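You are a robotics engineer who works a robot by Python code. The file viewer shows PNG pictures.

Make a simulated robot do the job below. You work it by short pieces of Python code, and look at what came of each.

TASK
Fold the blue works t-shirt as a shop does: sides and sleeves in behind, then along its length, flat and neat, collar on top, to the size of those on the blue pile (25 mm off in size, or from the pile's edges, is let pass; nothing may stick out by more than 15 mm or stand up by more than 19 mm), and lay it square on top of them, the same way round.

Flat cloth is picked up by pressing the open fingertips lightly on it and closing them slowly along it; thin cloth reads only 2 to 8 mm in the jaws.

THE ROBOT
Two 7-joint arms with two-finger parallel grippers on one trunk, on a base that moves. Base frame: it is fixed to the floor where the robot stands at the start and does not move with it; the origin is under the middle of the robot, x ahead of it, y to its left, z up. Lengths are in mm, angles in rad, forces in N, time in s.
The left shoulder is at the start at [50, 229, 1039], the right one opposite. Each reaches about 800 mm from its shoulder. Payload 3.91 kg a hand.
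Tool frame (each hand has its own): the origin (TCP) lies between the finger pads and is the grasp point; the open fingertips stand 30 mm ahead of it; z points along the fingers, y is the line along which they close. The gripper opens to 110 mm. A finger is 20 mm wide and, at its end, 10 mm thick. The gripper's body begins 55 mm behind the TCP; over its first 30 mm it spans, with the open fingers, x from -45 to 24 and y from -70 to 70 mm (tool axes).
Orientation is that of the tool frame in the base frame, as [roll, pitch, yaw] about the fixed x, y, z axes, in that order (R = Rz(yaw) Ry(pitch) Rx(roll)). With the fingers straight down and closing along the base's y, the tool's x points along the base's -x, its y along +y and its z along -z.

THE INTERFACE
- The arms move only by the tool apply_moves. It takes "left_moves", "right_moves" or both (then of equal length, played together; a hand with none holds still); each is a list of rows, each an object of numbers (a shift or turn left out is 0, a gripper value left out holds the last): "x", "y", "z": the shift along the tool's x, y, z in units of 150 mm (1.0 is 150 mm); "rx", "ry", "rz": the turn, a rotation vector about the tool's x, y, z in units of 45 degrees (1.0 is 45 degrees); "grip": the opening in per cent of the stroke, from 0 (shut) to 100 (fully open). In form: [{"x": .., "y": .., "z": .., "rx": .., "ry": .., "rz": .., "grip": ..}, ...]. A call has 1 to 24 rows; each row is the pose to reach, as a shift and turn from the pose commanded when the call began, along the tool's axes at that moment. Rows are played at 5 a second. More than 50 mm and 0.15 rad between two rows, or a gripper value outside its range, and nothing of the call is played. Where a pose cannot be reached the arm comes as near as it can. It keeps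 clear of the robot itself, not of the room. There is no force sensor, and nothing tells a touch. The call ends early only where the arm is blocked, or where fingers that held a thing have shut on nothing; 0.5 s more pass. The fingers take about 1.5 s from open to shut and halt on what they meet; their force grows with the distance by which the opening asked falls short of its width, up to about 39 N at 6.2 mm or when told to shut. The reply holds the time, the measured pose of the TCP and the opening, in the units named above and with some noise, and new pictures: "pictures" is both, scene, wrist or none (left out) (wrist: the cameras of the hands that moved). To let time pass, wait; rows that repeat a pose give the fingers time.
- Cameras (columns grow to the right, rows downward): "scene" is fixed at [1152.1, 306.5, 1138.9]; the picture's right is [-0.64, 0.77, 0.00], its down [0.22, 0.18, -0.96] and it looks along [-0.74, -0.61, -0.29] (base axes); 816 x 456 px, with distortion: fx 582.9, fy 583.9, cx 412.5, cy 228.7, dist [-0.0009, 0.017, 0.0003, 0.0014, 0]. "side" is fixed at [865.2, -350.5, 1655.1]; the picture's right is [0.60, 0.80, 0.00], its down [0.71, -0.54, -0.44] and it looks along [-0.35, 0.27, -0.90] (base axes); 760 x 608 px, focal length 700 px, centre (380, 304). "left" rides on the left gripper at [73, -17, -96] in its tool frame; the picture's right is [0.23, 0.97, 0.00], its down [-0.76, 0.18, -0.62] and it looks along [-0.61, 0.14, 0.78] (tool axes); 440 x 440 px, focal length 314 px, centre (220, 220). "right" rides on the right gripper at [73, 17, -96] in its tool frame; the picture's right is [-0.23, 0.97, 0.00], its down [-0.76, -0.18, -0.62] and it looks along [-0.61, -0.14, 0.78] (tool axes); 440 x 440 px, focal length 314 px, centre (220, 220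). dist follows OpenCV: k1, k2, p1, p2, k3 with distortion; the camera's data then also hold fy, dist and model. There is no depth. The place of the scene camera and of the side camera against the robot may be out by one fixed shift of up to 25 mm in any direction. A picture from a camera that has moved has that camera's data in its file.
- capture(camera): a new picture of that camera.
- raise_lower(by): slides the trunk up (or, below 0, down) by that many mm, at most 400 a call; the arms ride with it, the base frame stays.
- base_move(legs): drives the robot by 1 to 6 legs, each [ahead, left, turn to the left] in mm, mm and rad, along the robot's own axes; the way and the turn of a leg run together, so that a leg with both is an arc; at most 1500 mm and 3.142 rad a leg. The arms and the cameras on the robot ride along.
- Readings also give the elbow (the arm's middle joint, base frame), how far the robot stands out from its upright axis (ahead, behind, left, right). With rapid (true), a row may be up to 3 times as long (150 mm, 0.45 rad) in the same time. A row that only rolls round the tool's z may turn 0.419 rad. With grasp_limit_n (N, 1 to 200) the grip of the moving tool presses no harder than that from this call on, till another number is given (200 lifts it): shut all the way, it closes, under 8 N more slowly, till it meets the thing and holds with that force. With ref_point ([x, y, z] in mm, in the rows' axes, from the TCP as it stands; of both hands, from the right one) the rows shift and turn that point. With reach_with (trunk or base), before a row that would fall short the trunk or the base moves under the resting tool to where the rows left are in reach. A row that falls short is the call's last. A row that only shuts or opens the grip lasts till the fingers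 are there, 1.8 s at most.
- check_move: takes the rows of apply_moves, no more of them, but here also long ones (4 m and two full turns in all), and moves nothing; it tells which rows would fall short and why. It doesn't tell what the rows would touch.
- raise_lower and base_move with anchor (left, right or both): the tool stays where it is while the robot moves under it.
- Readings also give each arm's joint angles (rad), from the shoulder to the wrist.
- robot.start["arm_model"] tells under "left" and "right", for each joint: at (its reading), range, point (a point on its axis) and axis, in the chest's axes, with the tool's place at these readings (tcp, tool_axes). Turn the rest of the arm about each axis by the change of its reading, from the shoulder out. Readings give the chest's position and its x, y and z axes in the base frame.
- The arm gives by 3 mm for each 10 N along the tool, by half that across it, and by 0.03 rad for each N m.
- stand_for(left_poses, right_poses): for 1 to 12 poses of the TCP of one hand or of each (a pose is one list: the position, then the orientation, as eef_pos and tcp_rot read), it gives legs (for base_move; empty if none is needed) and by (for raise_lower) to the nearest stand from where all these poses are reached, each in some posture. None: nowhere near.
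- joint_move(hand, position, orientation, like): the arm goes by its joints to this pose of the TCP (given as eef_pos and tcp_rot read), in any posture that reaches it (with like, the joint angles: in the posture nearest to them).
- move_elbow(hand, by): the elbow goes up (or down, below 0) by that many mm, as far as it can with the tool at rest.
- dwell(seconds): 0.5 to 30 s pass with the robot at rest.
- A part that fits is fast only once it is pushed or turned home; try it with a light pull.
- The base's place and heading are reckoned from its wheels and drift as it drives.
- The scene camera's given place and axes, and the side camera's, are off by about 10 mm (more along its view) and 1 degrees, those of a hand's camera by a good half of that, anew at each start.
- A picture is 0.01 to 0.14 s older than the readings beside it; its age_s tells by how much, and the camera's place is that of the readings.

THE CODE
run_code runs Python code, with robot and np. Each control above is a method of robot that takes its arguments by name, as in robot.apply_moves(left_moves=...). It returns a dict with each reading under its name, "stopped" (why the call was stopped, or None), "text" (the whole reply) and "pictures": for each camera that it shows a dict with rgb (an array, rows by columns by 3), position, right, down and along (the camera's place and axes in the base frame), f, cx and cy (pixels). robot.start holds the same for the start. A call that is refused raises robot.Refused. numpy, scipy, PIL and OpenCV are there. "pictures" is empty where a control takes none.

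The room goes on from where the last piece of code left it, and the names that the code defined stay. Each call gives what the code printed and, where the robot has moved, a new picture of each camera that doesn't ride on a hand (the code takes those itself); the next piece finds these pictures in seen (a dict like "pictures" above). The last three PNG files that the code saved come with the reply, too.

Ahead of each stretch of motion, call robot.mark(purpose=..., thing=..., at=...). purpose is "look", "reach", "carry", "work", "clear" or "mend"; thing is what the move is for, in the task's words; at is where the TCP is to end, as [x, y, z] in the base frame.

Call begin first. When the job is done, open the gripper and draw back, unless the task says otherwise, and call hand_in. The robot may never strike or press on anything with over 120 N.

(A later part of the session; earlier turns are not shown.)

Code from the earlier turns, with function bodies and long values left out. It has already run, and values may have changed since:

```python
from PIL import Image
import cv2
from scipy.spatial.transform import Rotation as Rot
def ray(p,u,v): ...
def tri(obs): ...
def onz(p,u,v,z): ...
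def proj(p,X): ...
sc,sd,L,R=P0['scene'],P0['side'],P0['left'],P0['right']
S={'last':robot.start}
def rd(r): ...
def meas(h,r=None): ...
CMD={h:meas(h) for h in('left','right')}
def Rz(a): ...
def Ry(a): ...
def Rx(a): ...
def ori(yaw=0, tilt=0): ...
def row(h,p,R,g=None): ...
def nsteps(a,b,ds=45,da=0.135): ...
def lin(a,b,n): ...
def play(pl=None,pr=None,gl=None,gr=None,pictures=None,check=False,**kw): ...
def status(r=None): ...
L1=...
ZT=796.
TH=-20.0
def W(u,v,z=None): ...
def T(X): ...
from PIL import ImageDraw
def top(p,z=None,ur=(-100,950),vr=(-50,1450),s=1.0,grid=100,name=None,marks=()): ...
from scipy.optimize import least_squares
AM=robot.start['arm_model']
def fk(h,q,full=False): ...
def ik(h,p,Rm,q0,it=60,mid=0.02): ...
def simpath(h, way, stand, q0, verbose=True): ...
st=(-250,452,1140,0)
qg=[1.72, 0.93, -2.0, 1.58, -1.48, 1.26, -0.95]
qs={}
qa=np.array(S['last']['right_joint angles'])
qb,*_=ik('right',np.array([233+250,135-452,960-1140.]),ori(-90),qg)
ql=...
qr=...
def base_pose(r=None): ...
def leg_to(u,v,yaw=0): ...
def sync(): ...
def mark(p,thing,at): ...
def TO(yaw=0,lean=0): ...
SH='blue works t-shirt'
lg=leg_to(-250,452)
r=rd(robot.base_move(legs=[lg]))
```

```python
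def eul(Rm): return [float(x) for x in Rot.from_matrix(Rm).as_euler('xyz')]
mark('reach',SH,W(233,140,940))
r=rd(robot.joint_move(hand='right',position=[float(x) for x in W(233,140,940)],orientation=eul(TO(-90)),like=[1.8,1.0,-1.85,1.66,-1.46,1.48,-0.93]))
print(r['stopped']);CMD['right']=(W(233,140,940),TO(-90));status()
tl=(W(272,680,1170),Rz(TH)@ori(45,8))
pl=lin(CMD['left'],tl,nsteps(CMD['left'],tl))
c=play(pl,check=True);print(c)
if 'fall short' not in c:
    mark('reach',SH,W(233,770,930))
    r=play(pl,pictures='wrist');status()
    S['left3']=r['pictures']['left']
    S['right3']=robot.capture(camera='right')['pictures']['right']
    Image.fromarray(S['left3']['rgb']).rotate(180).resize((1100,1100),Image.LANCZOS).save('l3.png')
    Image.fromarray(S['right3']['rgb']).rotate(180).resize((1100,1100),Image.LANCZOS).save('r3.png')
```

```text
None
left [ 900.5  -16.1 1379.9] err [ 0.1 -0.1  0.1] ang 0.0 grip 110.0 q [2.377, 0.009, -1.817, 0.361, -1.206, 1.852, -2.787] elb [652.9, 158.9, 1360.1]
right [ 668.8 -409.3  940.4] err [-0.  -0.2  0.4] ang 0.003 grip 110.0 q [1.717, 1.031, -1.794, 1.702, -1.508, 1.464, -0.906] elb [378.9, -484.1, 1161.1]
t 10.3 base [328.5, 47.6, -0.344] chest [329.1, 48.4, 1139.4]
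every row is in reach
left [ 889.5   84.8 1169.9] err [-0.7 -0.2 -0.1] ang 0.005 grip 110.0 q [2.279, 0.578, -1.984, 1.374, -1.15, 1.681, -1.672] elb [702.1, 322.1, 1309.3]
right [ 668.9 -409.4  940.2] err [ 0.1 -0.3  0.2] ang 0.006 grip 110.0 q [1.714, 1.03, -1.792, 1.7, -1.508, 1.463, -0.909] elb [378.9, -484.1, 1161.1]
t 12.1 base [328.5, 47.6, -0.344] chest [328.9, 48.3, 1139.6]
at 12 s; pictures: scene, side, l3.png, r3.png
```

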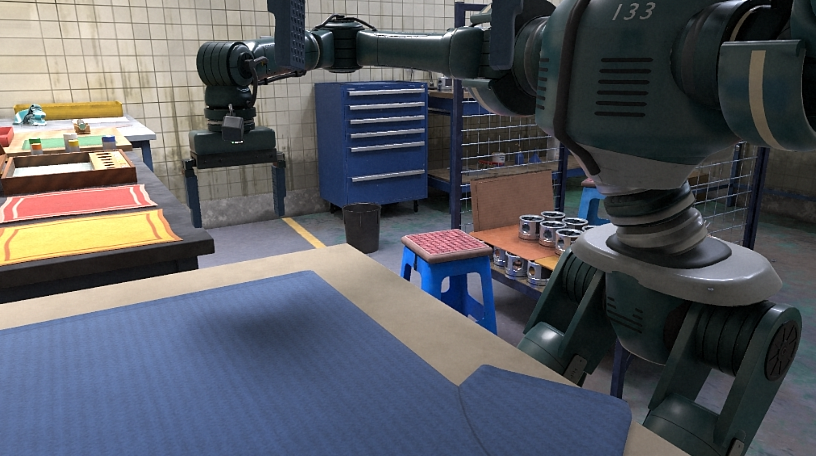

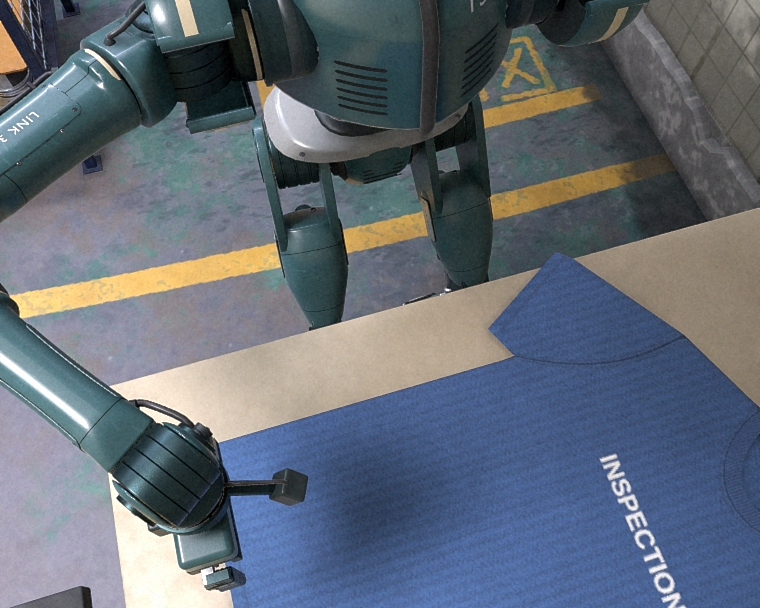

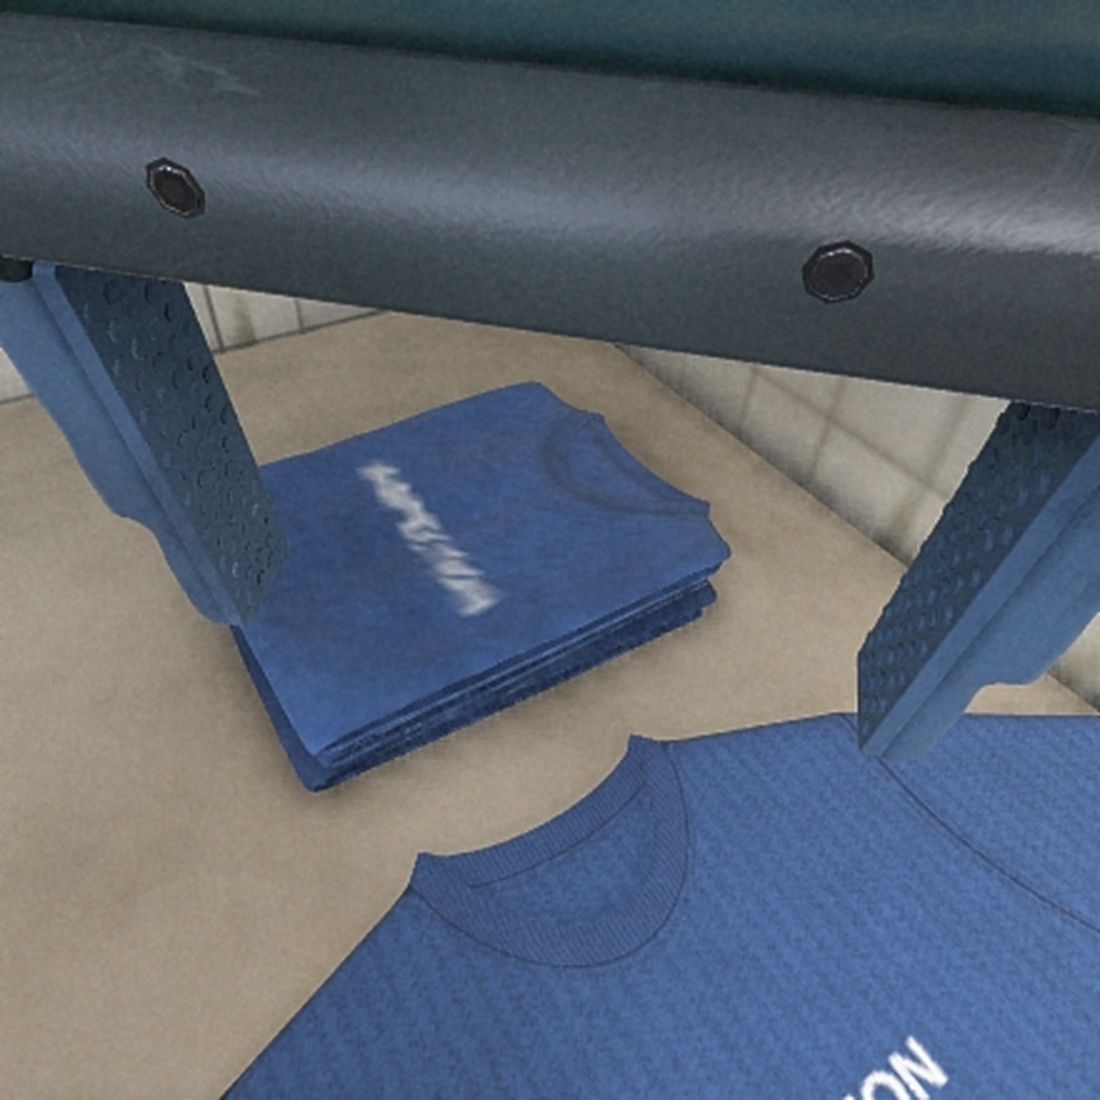

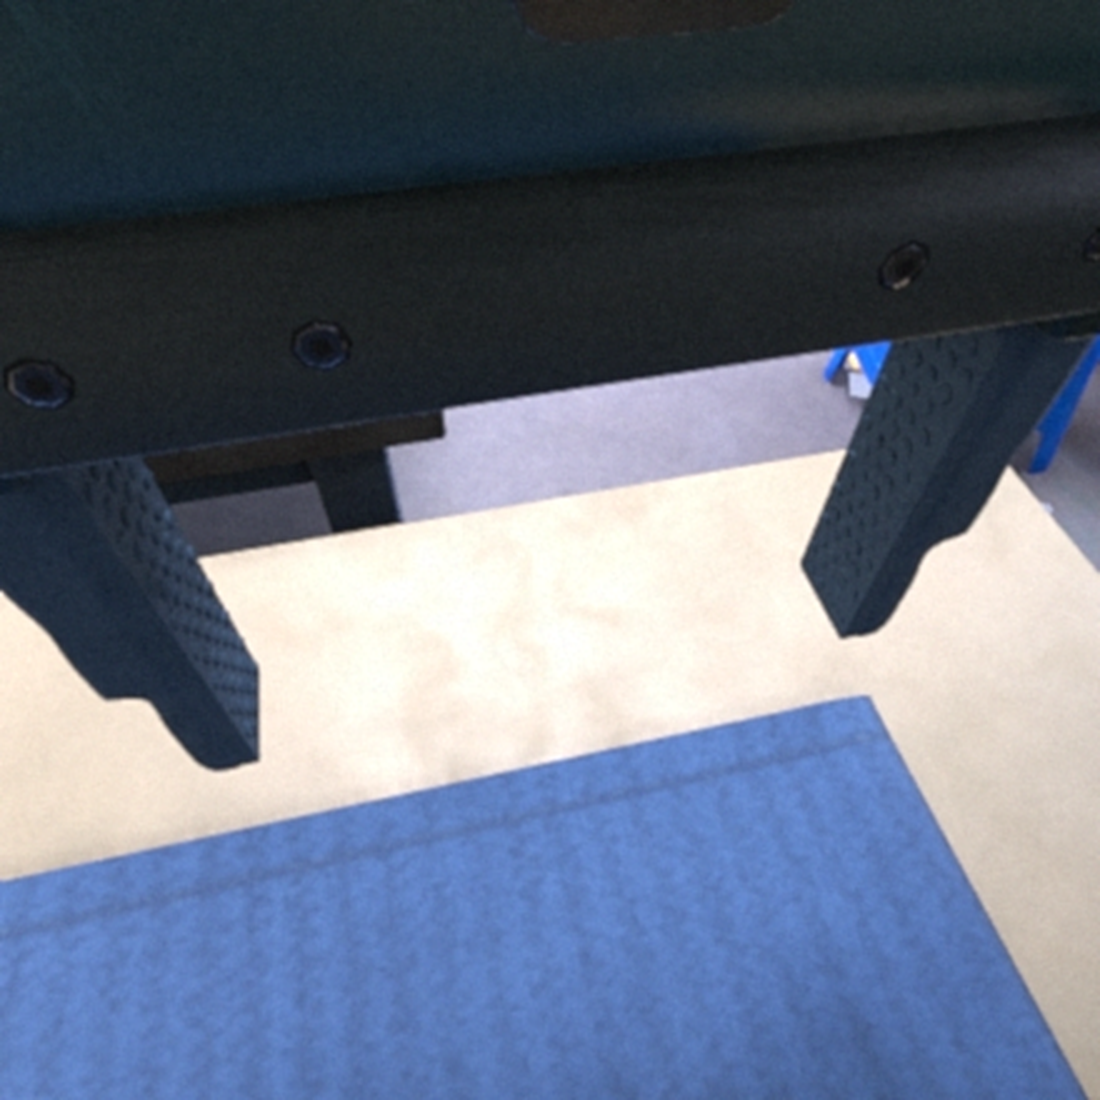

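```python
def rot_px(x,y,s=2.5): return (440-x/s,440-y/s)
def from_top(p,u,v,z=796.): return tuple(proj(p,W(u,v,z))[0])
views={'sd':(sd,'sd',0),'sc':(sc,'sc',0),'L0':(L,'left',0),'R0':(R,'right',0),'L1':(L1,'left',0),'L2':(S['left2'],'left',1),'R2':(S['right2'],'right',1),'L3':(S['left3'],'left',1),'R3':(S['right3'],'right',1)}
h2=lambda x,y:(x/2,y/2)
OB={
'hemN':{'sd':h2(407,894),'sc':h2(624,540),'R0':h2(350,391),'R2':from_top(S['right2'],122,118),'R3':rot_px(869,695)},
'hemF':{'R2':from_top(S['right2'],612,118)},
'pitN':{'sd':h2(1028,712),'sc':h2(917,773),'L0':h2(272,426)},
'slvN':{'sd':h2(976,657),'sc':h2(966,728),'L0':h2(271,372)},
'shoN':{'sd':h2(1370,671),'L0':h2(485,560),'L1':rot_px(470,967)},
'colN':{'L1':rot_px(507,812),'L3':rot_px(419,852)},
'colF':{'L1':rot_px(592,719),'L3':rot_px(631,735)},
'shoF':{'L1':rot_px(699,677),'L3':rot_px(838,713),'L2':from_top(S['left2'],580,757)},
'pitF':{'L2':from_top(S['left2'],622,526)},
'slvF':{'L2':from_top(S['left2'],672,507)},
'tab':{'sd':h2(195,779),'sc':h2(694,487),'R0':h2(165,211)},
'txtI':{'sd':h2(1199,914),'L1':rot_px(765,973)} ,
'txtN':{'L1':rot_px(826,812),'L3':rot_px(949,1079)},
}
OB['txtI']={'sd':h2(1233,907),'L1':rot_px(738,963)}
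PB={'pcolR':{'L1':rot_px(570,580),'L3':rot_px(709,503),'L2':from_top(S['left2'],639,972)},
'pcolL':{'L1':rot_px(474,545),'L3':rot_px(601,414),'L2':from_top(S['left2'],634,1133)},
'pshR':{'L1':rot_px(603,601),'L3':rot_px(731,552),'L2':from_top(S['left2'],608,909)},
'pshL':{'L1':rot_px(420,532),'L3':rot_px(535,381)},
'pnR':{'L1':rot_px(430,762),'L3':rot_px(312,752)},
'pnRb':{'L1':rot_px(421,800),'L3':rot_px(316,791)}}
FT={'left':[((-10,55,30),rot_px(288,545)),((10,55,30),rot_px(248,625)),((-10,-55,30),rot_px(858,655)),((10,-55,30),rot_px(862,751))],
'right':[((-10,55,30),rot_px(259,665)),((10,55,30),rot_px(259,760)),((-10,-55,30),rot_px(802,567)),((10,-55,30),rot_px(841,637))]}
FV={'left':(S['left3'],meas('left')),'right':(S['right3'],meas('right'))}
def adj(p,c,b=None):
    q=dict(p);A=np.array([p['right'],p['down'],p['along']]).T
    A2=A@Rot.from_rotvec(c[3:6]).as_matrix();pos=np.array(p['position'])+A@c[:3]
    if b is not None:
        Rb=Rz(np.degrees(b[2]));pos=Rb@pos+[b[0],b[1],0];A2=Rb@A2
    q['position']=pos;q['right'],q['down'],q['along']=A2.T;return q
cams=['sd','sc','left','right'];vn=list(views)
def unpack(x):
    C={c:x[6*i:6*i+6] for i,c in enumerate(cams)};b=x[24:27];z=x[27];k=28;P={};E={}
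    for n in OB: P[n]=np.r_[x[k:k+2],z];k+=2
    for n in PB: P[n]=x[k:k+3];k+=3
    for n in vn: E[n]=x[k:k+6];k+=6
    return C,b,z,P,E
def res(x):
    C,b,z,P,E=unpack(x);r=[]
    V={n:adj(p,C[c]+E[n],None if e else b) for n,(p,c,e) in views.items()}
    for D,w in((OB,1/0.7),(PB,1/1.2)):
        for n,o in D.items():
            for v,uv in o.items(): r+=list((proj(V[v],P[n])[0]-uv)*w)
    for h in FT:
        p,(t,Rm)=FV[h];q=adj(p,C[h])
        for X,uv in FT[h]: r+=list((proj(q,t+Rm@X)[0]-uv)/2.0)
    for c in cams:
        s=(12,0.012) if c in('sd','sc') else (4,0.008)
        r+=list(C[c][:3]/s[0])+list(C[c][3:]/s[1])
    for n in vn: r+=list(E[n][:3]/1.5)+list(E[n][3:]/0.003)
    r+=list(b/[6,6,0.008])
    return np.array(r)
x0=np.r_[np.zeros(27),796]
for n,o in OB.items(): v=list(o)[0];x0=np.r_[x0,onz(views[v][0],*o[v],796)[:2]]
for n,o in PB.items(): v=list(o)[0];x0=np.r_[x0,onz(views[v][0],*o[v],840)]
x0=np.r_[x0,np.zeros(6*len(vn))]
sol=least_squares(res,x0,loss='soft_l1',x_scale='jac');C,b,z,P,E=unpack(sol.x)
cov=np.linalg.inv(sol.jac.T@sol.jac)
print('cost',sol.cost,'z',z,'+-',cov[27,27]**.5,'base',b[:2],round(b[2],4))
for c in cams: print(c,C[c][:3],np.degrees(C[c][3:]))
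for n in P: print(n,T(P[n]))
print(np.round(sol.fun[:120],1))
for h in FT:
    p,(t,Rm)=FV[h]
    print(h,[ (proj(p,t+Rm@X)[0]-uv).round(1).tolist() for X,uv in FT[h]])
```

```text
cost 21.810233465088025 z 801.924162652887 +- 3.7044086267747276 base [ 4. -3.] 0.0046
sd [-10.6   2.    3.8] [ 0.5  0.  -0.2]
sc [ 6.1  3.8 10.8] [0.6 0.3 0.1]
left [-1.6 -4.2  2.4] [0.1 0.1 0.4]
right [ 0.3  0.9 -6. ] [ 0.1 -0.1 -0.7]
hemN [115.9 115.2 801.9]
hemF [602.5 119.3 801.9]
pitN [111.4 527.5 801.9]
slvN [ 64.4 507.7 801.9]
shoN [149.1 756.3 801.9]
colN [283.6 818.2 801.9]
colF [438.4 818.7 801.9]
shoF [572.8 758.6 801.9]
pitF [612.9 531.  801.9]
slvF [661.8 512.4 801.9]
tab [  1.   -0.7 801.9]
txtI [267.9 598.6 801.9]
txtN [456.1 579.3 801.9]
pcolR [607.6 947.7 839.3]
pcolL [ 602.4 1095.7  841.1]
pshR [568.6 881.2 855.8]
pshL [ 569.9 1159.8  851.1]
pnR [250.1 879.1 852.4]
pnRb [245.8 883.8 807. ]
[-0.   1.6  0.4  1.1  0.2 -0.4 -0.1 -0.2 -0.1  0.1  0.  -0.   0.8 -0.2  0.2 -1.7 -0.7  0.5 -0.5  0.2 -0.3  2.8  0.6 -0.6  0.4 -0.3 -0.2  0.1 -0.3
 -0.4  0.2  0.2 -0.1 -0.2  0.1  0.2 -0.  -0.1  1.7 -0.2 -0.9 -0.2  0.3 -0.1 -0.  -0.  -0.  -0.   0.2 -0.7 -0.2 -1.9 -0.2  0.5 -1.  -0.   0.6  1.9
 -1.1 -1.4  0.2  0.5 -0.5 -0.5  0.2  0.3  0.1  0.1  0.1 -0.   0.2  0.2 -0.2 -0.1 -0.6 -0.2  0.1 -0.2  0.4  0.3 -0.  -0.   0.   0.   0.4  0.5 -0.2
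 -0.4  0.   0.  -0.  -0.  -0.7 -0.1  0.5 -0.6 -0.2  1.   0.2 -0.3  0.1  0.4  0.1 -0.2  0.5  0.7 -0.3 -1.3 -0.9  0.2  0.3  0.7  0.  -0.3  0.5  0.3
  0.9  0.9  0.5  0.1]
left [[-5.2, -8.2], [-3.3, -9.3], [-0.7, -7.7], [0.3, -10.3]]
right [[4.4, -1.4], [4.5, -4.5], [-3.1, 3.3], [-6.0, -1.7]]
at 12 s; pictures: none, as the robot has not moved
```

```python
ZT=801.
CAL={k:v.copy() for k,v in C.items()};BOFF=b.copy()
def cal(p,c):
    if c in('side','sd'): return adj(p,CAL['sd'],BOFF)
    if c in('scene','sc'): return adj(p,CAL['sc'],BOFF)
    return adj(p,CAL[c])
def cap(c): return cal(robot.capture(camera=c)['pictures'][c],c)
def raw(p,name,s=2.5,rot=True):
    I=Image.fromarray(p['rgb'])
    if rot: I=I.rotate(180)
    I=I.resize((int(I.width*s),int(I.height*s)),Image.LANCZOS)
    if name: I.save(name)
    return I
def side_by_side(ims,name):
    Wd=sum(i.width for i in ims);H=max(i.height for i in ims);I=Image.new('RGB',(Wd,H));x=0
    for i in ims: I.paste(i,(x,0));x+=i.width
    I.save(name)
def both(tl,tr,n=None,ds=45):
    n=n or max(nsteps(CMD['left'],tl,ds),nsteps(CMD['right'],tr,ds))
    return lin(CMD['left'],tl,n),lin(CMD['right'],tr,n)
tl=(W(219,755,862),TO(90));tr=(W(219,133,862),TO(-90))
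pl,pr=both(tl,tr,n=10)
g=list(np.linspace(100,45,11)[1:])
c=play(pl,pr,g,g,check=True);print(c)
if 'fall short' not in c:
    mark('reach',SH,W(219,755,830))
    r=play(pl,pr,g,g);status()
    l4=cap('left');r4=cap('right')
    side_by_side([raw(l4,None,1.8),raw(r4,None,1.8)],'raw.png')
    side_by_side([top(l4,ur=(80,380),vr=(650,900),s=3,grid=50,marks=[(219,755)]),top(r4,ur=(80,380),vr=(0,250),s=3,grid=50,marks=[(219,133)])],'top.png')
```

```text
every row is in reach
left [865.6 173.1 862. ] err [-0.4 -0.5  0. ] ang 0.006 grip 49.5 q [1.791, 0.929, -2.155, 1.719, -1.489, 1.147, -0.843] elb [718.1, 405.9, 1173.0]
right [ 653.5 -411.2  862.2] err [ 0.2 -0.3  0.2] ang 0.003 grip 49.5 q [1.569, 1.051, -1.848, 1.714, -1.609, 1.295, -0.892] elb [374.1, -486.0, 1133.9]
t 14.6 base [328.5, 47.6, -0.344] chest [329.1, 48.3, 1140.1]
at 15 s; pictures: scene, side, raw.png, top.png
```

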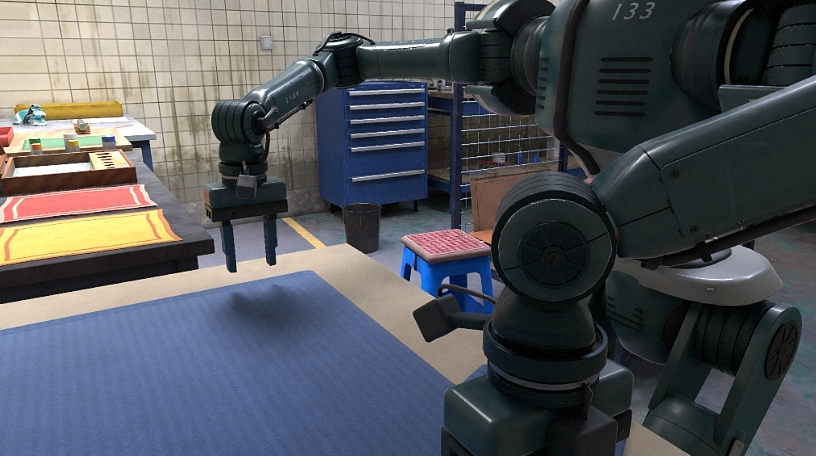

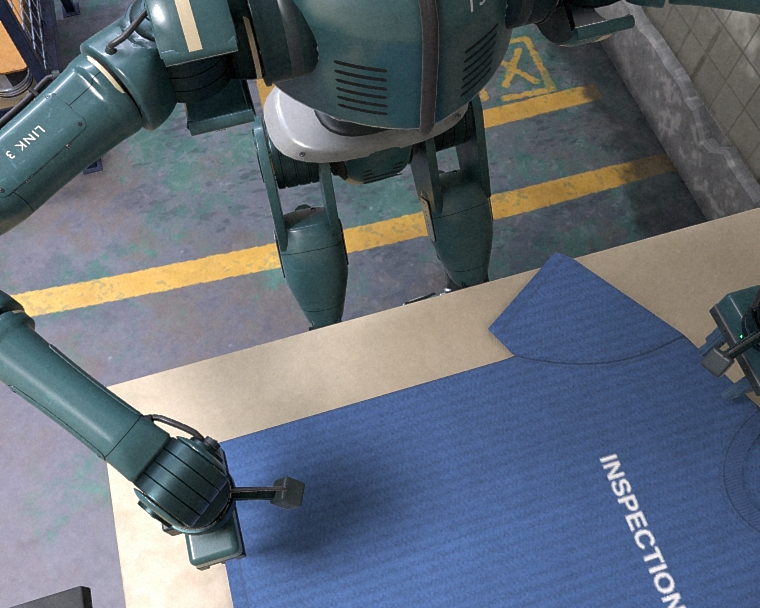

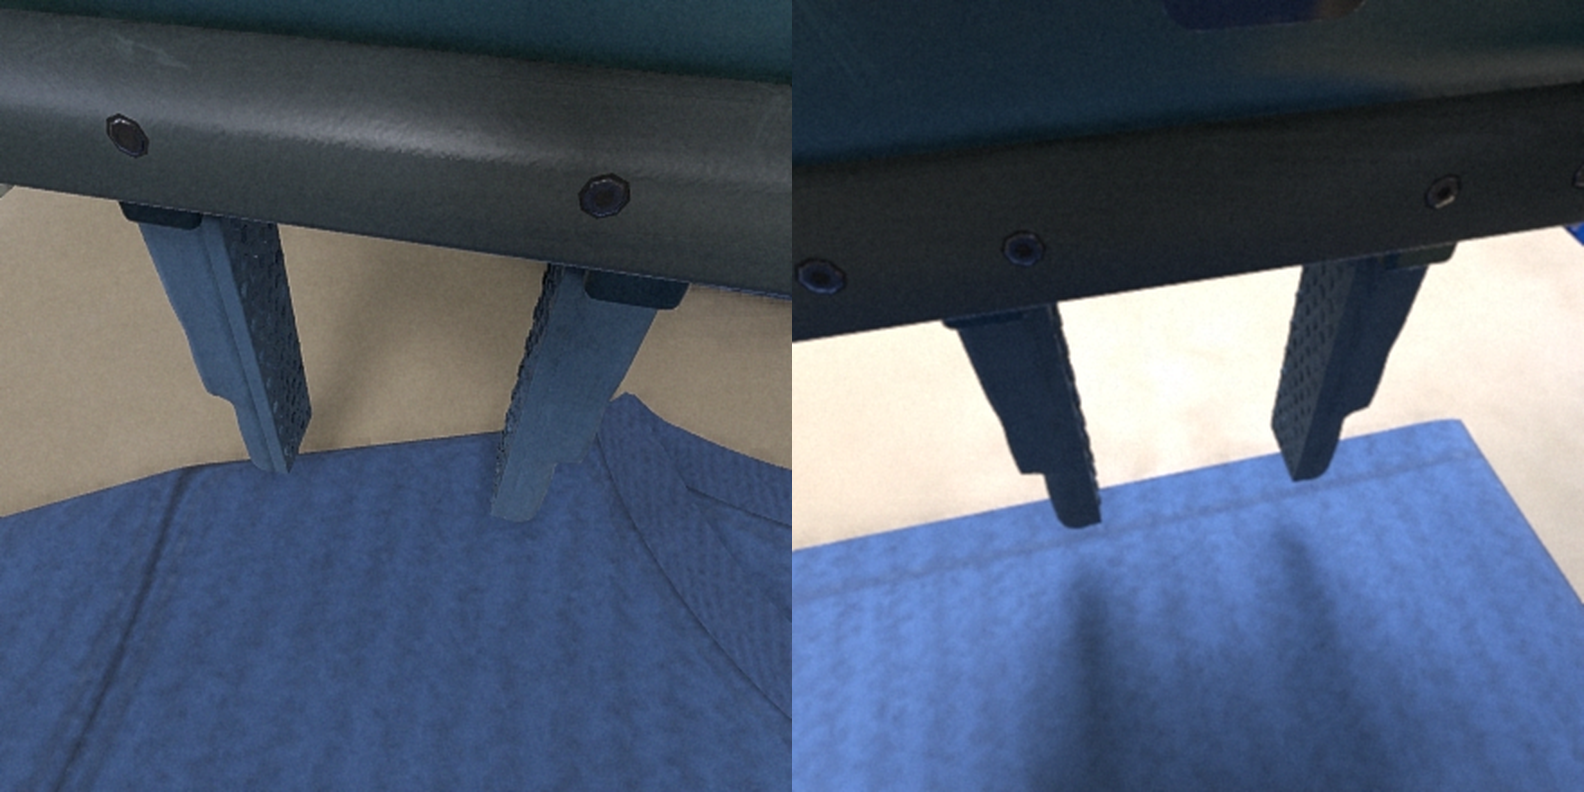

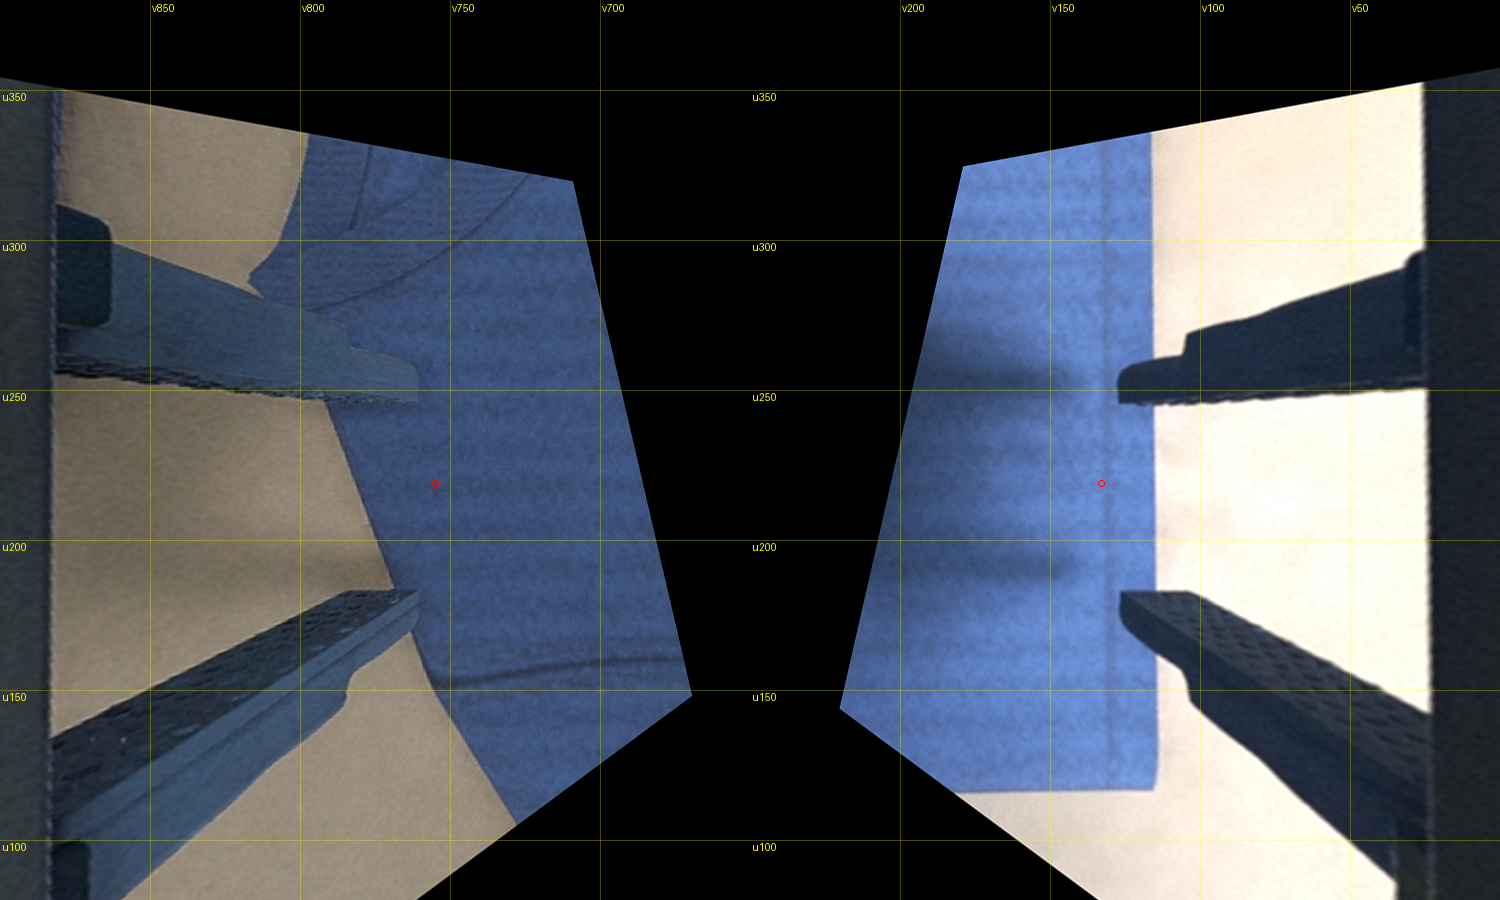

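```python
def go(h,pts):
    return [(W(*p[:3]),p[3]) for p in pts]
pl=go('left',[(223,755,z,TO(90)) for z in(845,835,831,829)])
pr=go('right',[(223,133,z,TO(-90)) for z in(845,835,831,829)])
r=play(pl,pr);status()
l5=cap('left');r5=cap('right')
side_by_side([raw(l5,None,1.8),raw(r5,None,1.8)],'raw.png')
```

```text
left [869.8 171.3 835.9] err [ 0.  -0.9  6.9] ang 0.008 grip 49.5 q [1.724, 0.897, -2.157, 1.669, -1.515, 1.093, -0.848] elb [724.0, 397.1, 1161.1]
right [ 657.2 -412.6  830.7] err [ 0.2 -0.3  1.7] ang 0.003 grip 49.5 q [1.531, 1.011, -1.897, 1.66, -1.627, 1.211, -0.899] elb [384.8, -483.1, 1126.1]
t 15.7 base [328.4, 47.7, -0.344] chest [328.0, 48.2, 1139.9]
at 16 s; pictures: scene, side, raw.png
```

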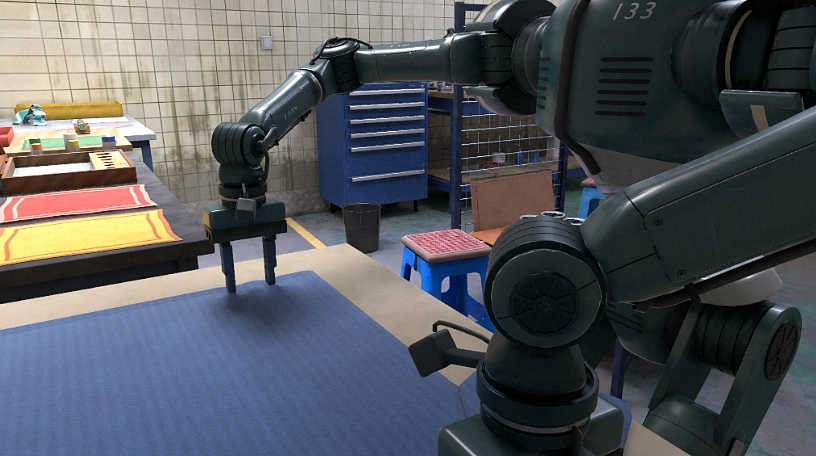

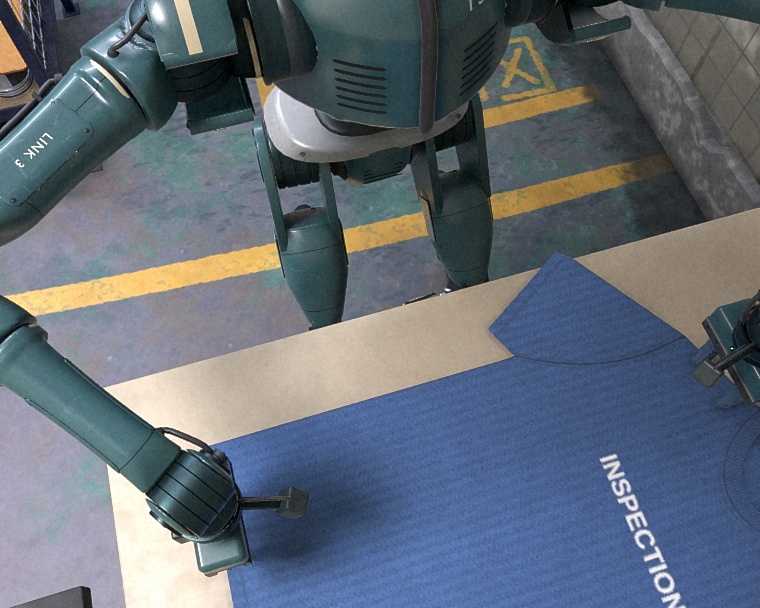

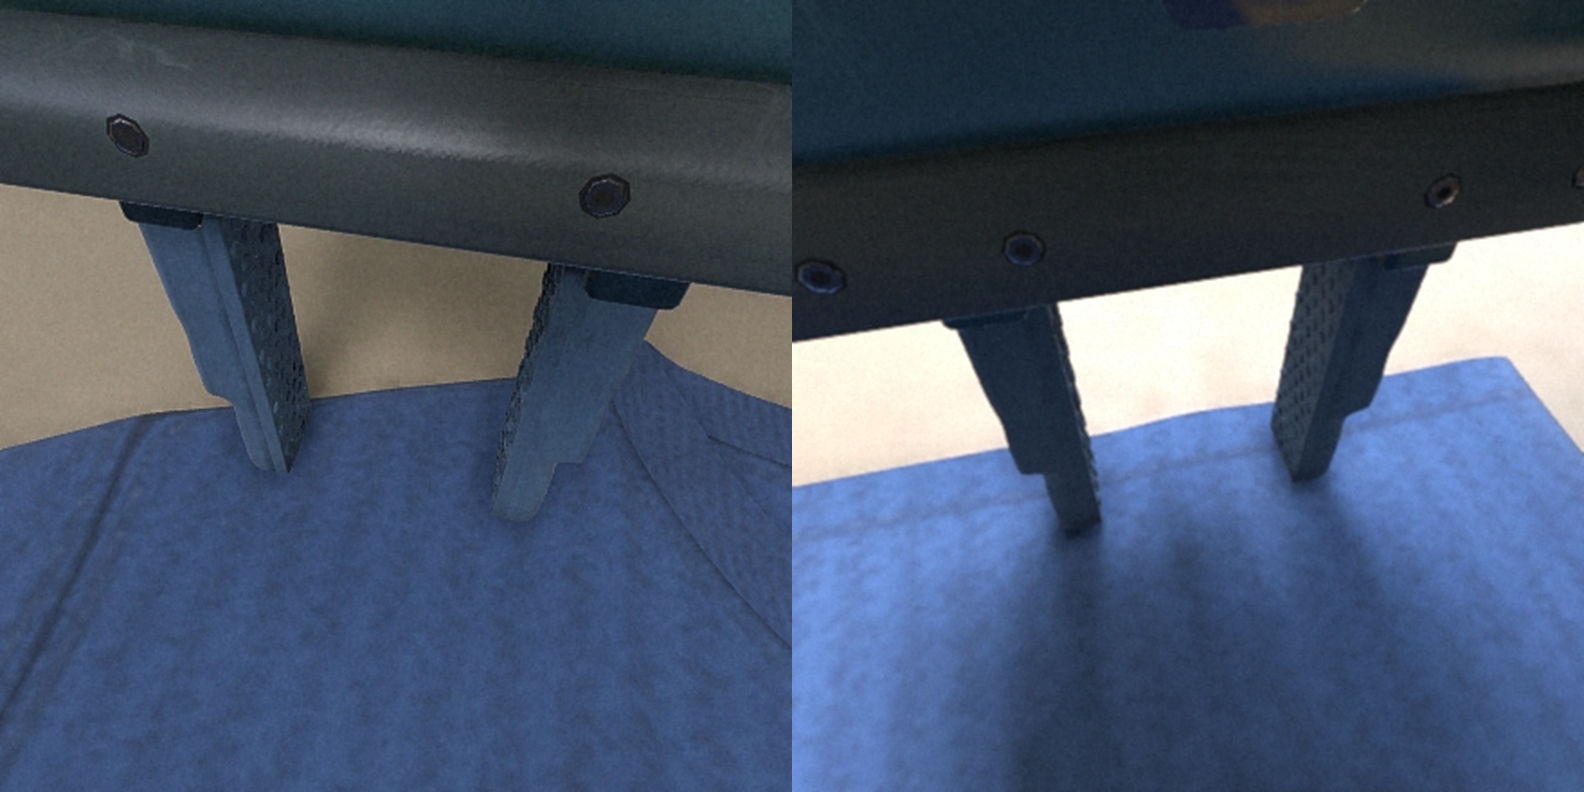

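```python
ZL,ZR=836.,830.7
gs=[41,37,33,29,25,21,17,13,0,0]
pl=go('left',[(223,755,ZL-3,TO(90))]*len(gs));pr=go('right',[(223,133,ZR-3,TO(-90))]*len(gs))
mark('work',SH,W(223,755,833))
r=play(pl,pr,gs,gs);status()
l5=cap('left');r5=cap('right')
side_by_side([raw(l5,None,1.8),raw(r5,None,1.8)],'raw.png')
```

```text
left [870.1 170.4 836.3] err [ 0.3 -1.8  3.3] ang 0.008 grip 4.7 q [1.724, 0.899, -2.154, 1.669, -1.511, 1.094, -0.85] elb [723.9, 398.0, 1160.0]
right [ 658.1 -412.3  830.4] err [ 1.1 -0.   2.7] ang 0.004 grip 5.1 q [1.529, 1.012, -1.895, 1.66, -1.628, 1.211, -0.899] elb [384.8, -483.1, 1126.1]
t 24.2 base [328.5, 47.6, -0.344] chest [328.4, 48.6, 1139.6]
at 24 s; pictures: scene, side, raw.png
```

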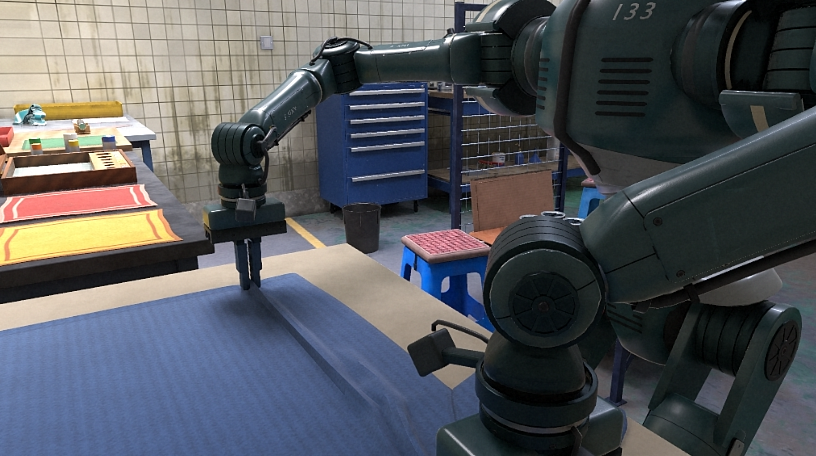

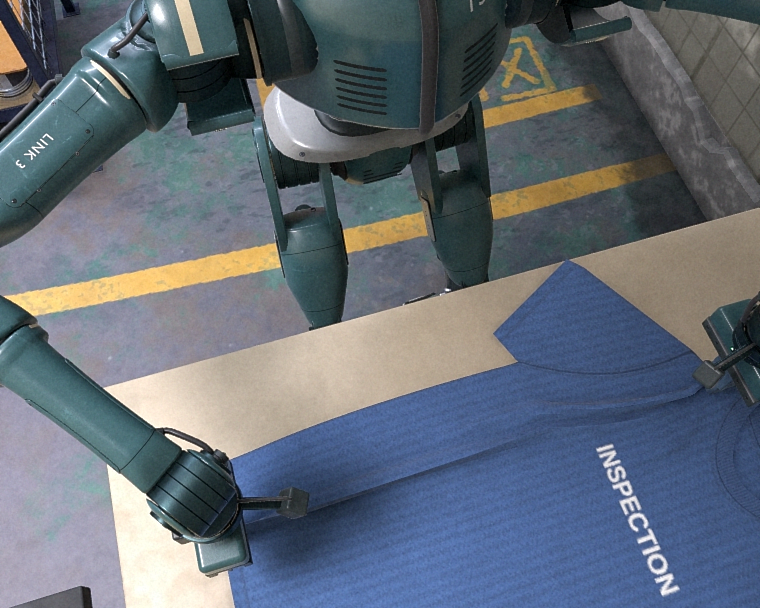

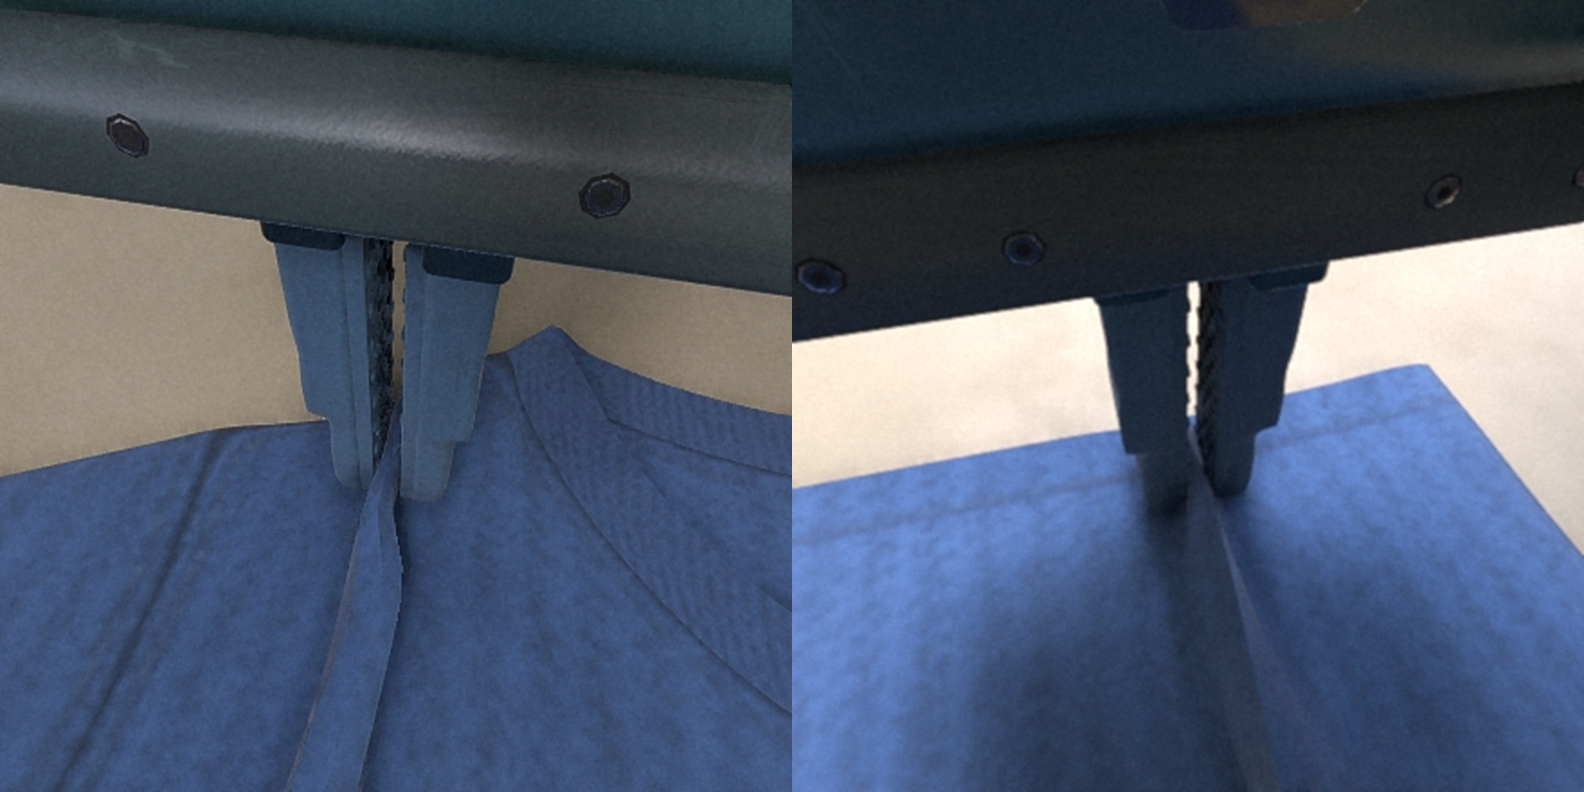

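```python
from scipy.interpolate import PchipInterpolator
def curve(pts,step=25,ease=True):
    pts=np.array(pts,float);d=np.r_[0,np.cumsum(np.linalg.norm(np.diff(pts[:,:2],axis=0),axis=1))]
    n=min(24,int(np.ceil(d[-1]/step))+2);t=np.arange(1,n+1)/n
    if ease: t=0.5*t+0.5*(1-np.cos(np.pi*t))/2
    return PchipInterpolator(d,pts)(t*d[-1])
def fold_rows(c,vl,vr):
    # c rows: u, h (fingertips over the table), stretch, lean
    pl=[];pr=[]
    for u,h,s,ln in c:
        for P,v,z0,yw in((pl,vl+s,ZL,90),(pr,vr-s,ZR,-90)):
            Rm=TO(yw,ln);tip=W(u,v,z0-30+h);P.append((tip-30*Rm[:,2],Rm))
    return pl,pr
c=curve([(223,-3,0,0),(232,50,2,0),(285,170,3,0),(345,262,3,0)])
pl,pr=fold_rows(c,755,133)
t=play(pl,pr,check=True);print(t)
if 'fall short' not in t:
    mark('work',SH,pl[-1][0])
    r=play(pl,pr);status()
```

```text
every row is in reach
left [ 985.2  132.7 1097.9] err [-0.2 -0.6 -0.1] ang 0.004 grip 4.7 q [2.007, 0.546, -1.962, 0.918, -1.187, 1.679, -1.262] elb [739.1, 300.0, 1249.1]
right [ 771.1 -456.9 1093. ] err [ 0.4 -0.1  0.3] ang 0.005 grip 5.1 q [1.899, 0.634, -1.719, 0.937, -1.388, 1.761, -1.264] elb [478.0, -424.9, 1222.1]
t 27.7 base [328.5, 47.6, -0.344] chest [329.1, 48.1, 1140.1]
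at 28 s; pictures: scene, side
```

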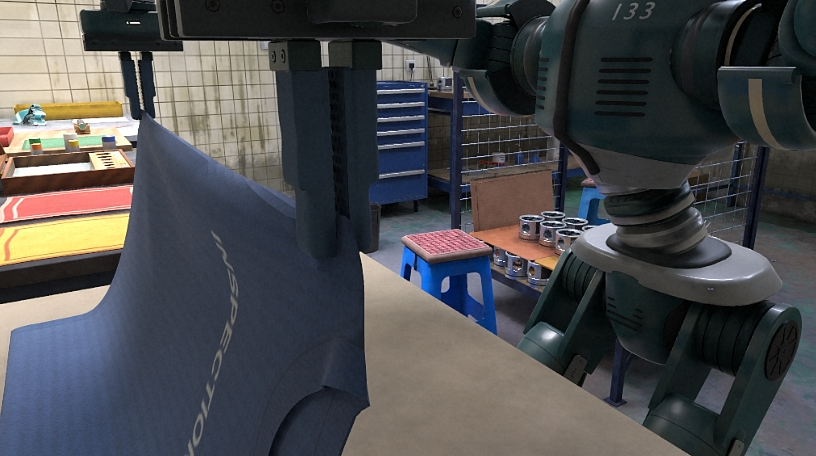

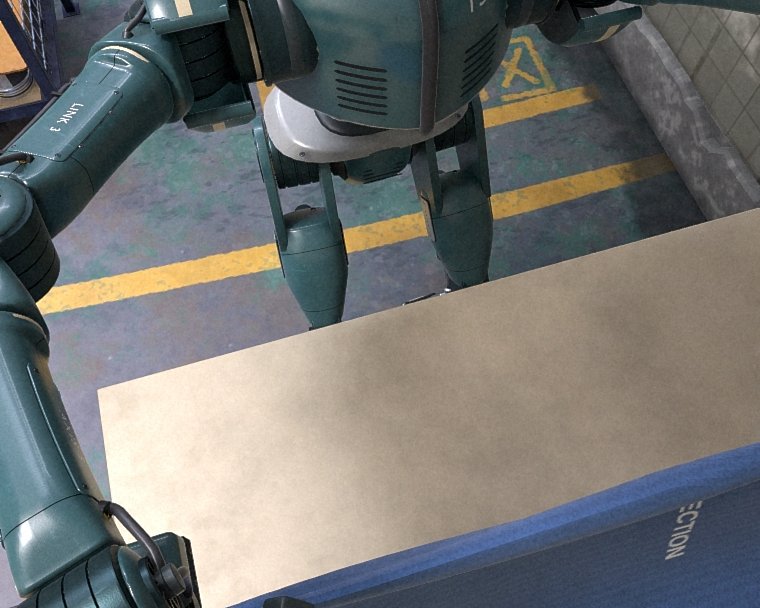

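```python
l5=cap('left');r5=cap('right')
side_by_side([raw(l5,None,1.8),raw(r5,None,1.8)],'raw.png')
sc5=cal(seen['scene'],'sc');sd5=cal(seen['side'],'sd')
I=raw(sc5,None,2,False);d=ImageDraw.Draw(I)
for v in range(130,756,25):
    for z,col in((1063,'red'),(1043,'yellow'),(1023,'lime')):
        x,y=proj(sc5,W(345,v,z))[0]*2;d.ellipse([x-2,y-2,x+2,y+2],fill=col)
I.save('sc.png')
```

```text
at 29 s; pictures: raw.png, sc.png
```

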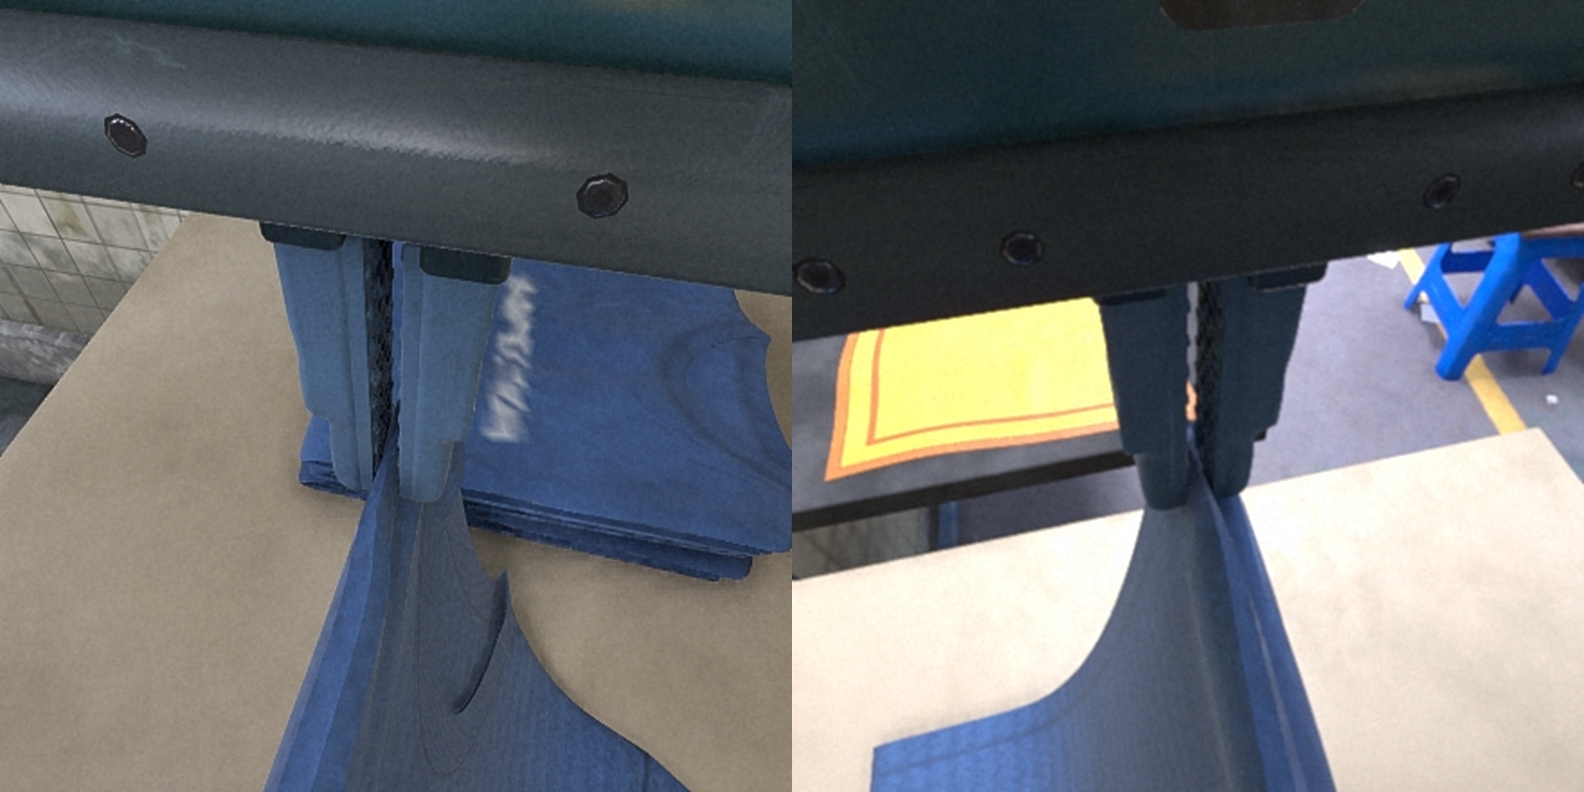

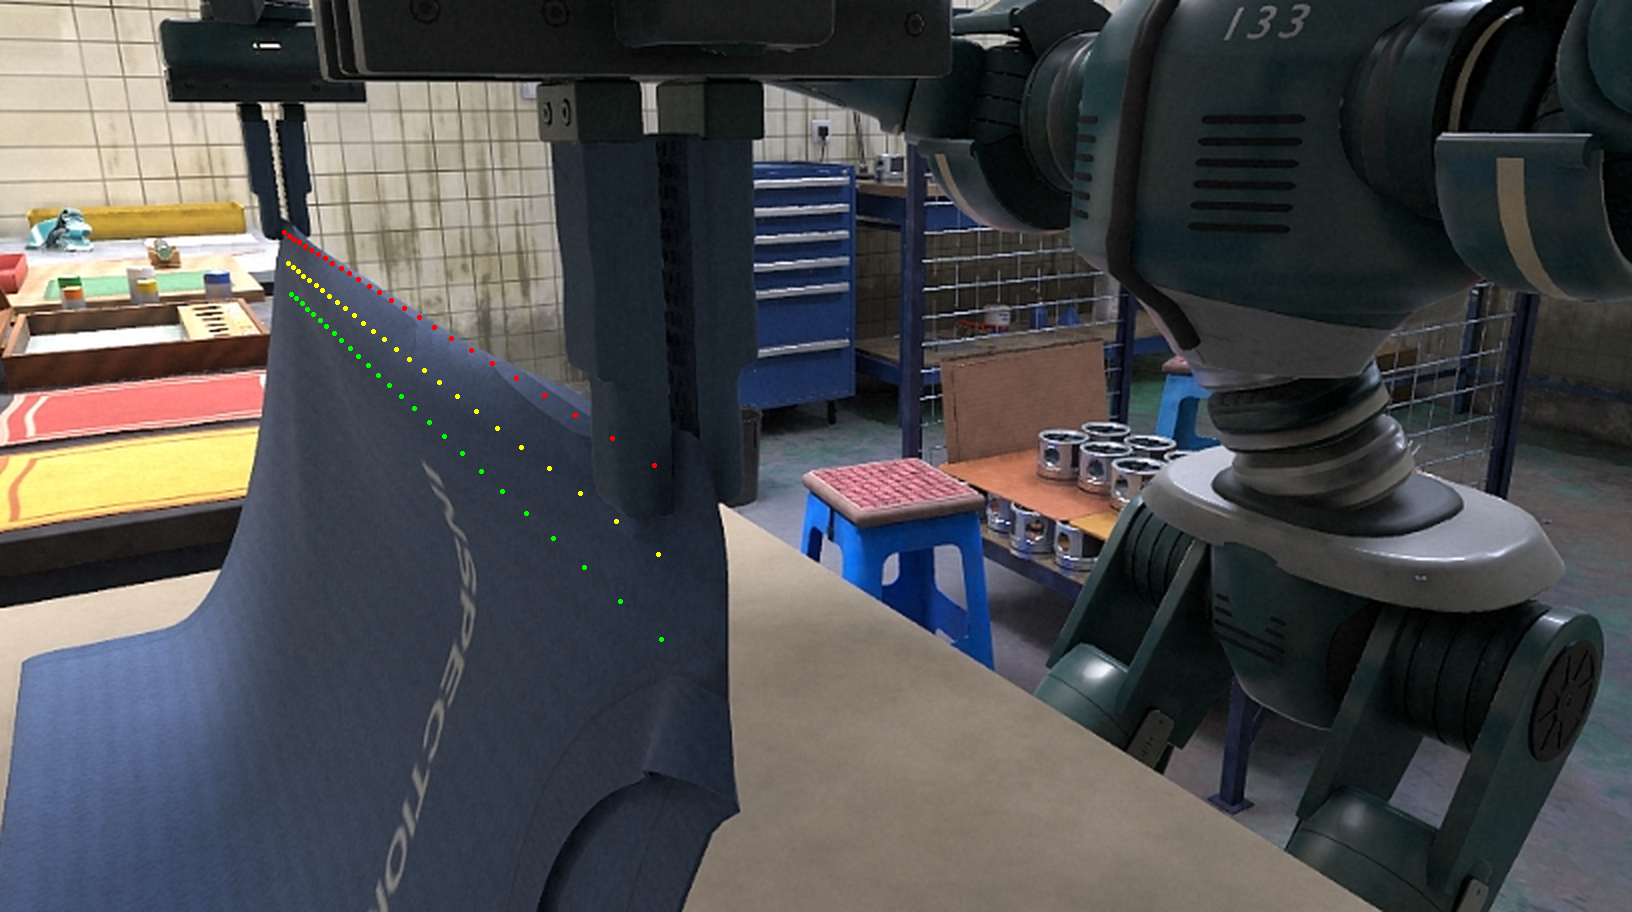

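```python
c=curve([(345,262,3,0),(280,222,3,3),(200,128,3,12),(125,40,3,22),(100,18,3,25),(78,11,3,25)],step=20)
pl,pr=fold_rows(c,755,133)
t=play(pl,pr,check=True);print(t,len(c))
if 'fall short' not in t:
    mark('work',SH,pl[-1][0])
    r=play(pl,pr);status()
    l5=cap('left');r5=cap('right')
    side_by_side([raw(l5,None,1.8),raw(r5,None,1.8)],'raw.png')
```

```text
every row is in reach 21
left [722.6 228.5 844.9] err [-0.  -0.4  0.7] ang 0.004 grip 4.7 q [1.602, 1.531, -2.206, 2.505, -2.515, 1.04, -0.328] elb [583.0, 529.1, 1128.1]
right [ 509.  -361.1  839.6] err [1.2 0.1 0.7] ang 0.004 grip 5.1 q [1.51, 1.621, -2.121, 2.475, -2.494, 0.988, -0.421] elb [197.2, -476.9, 1127.8]
t 33.3 base [328.5, 47.6, -0.344] chest [329.1, 48.3, 1138.7]
at 34 s; pictures: scene, side, raw.png
```

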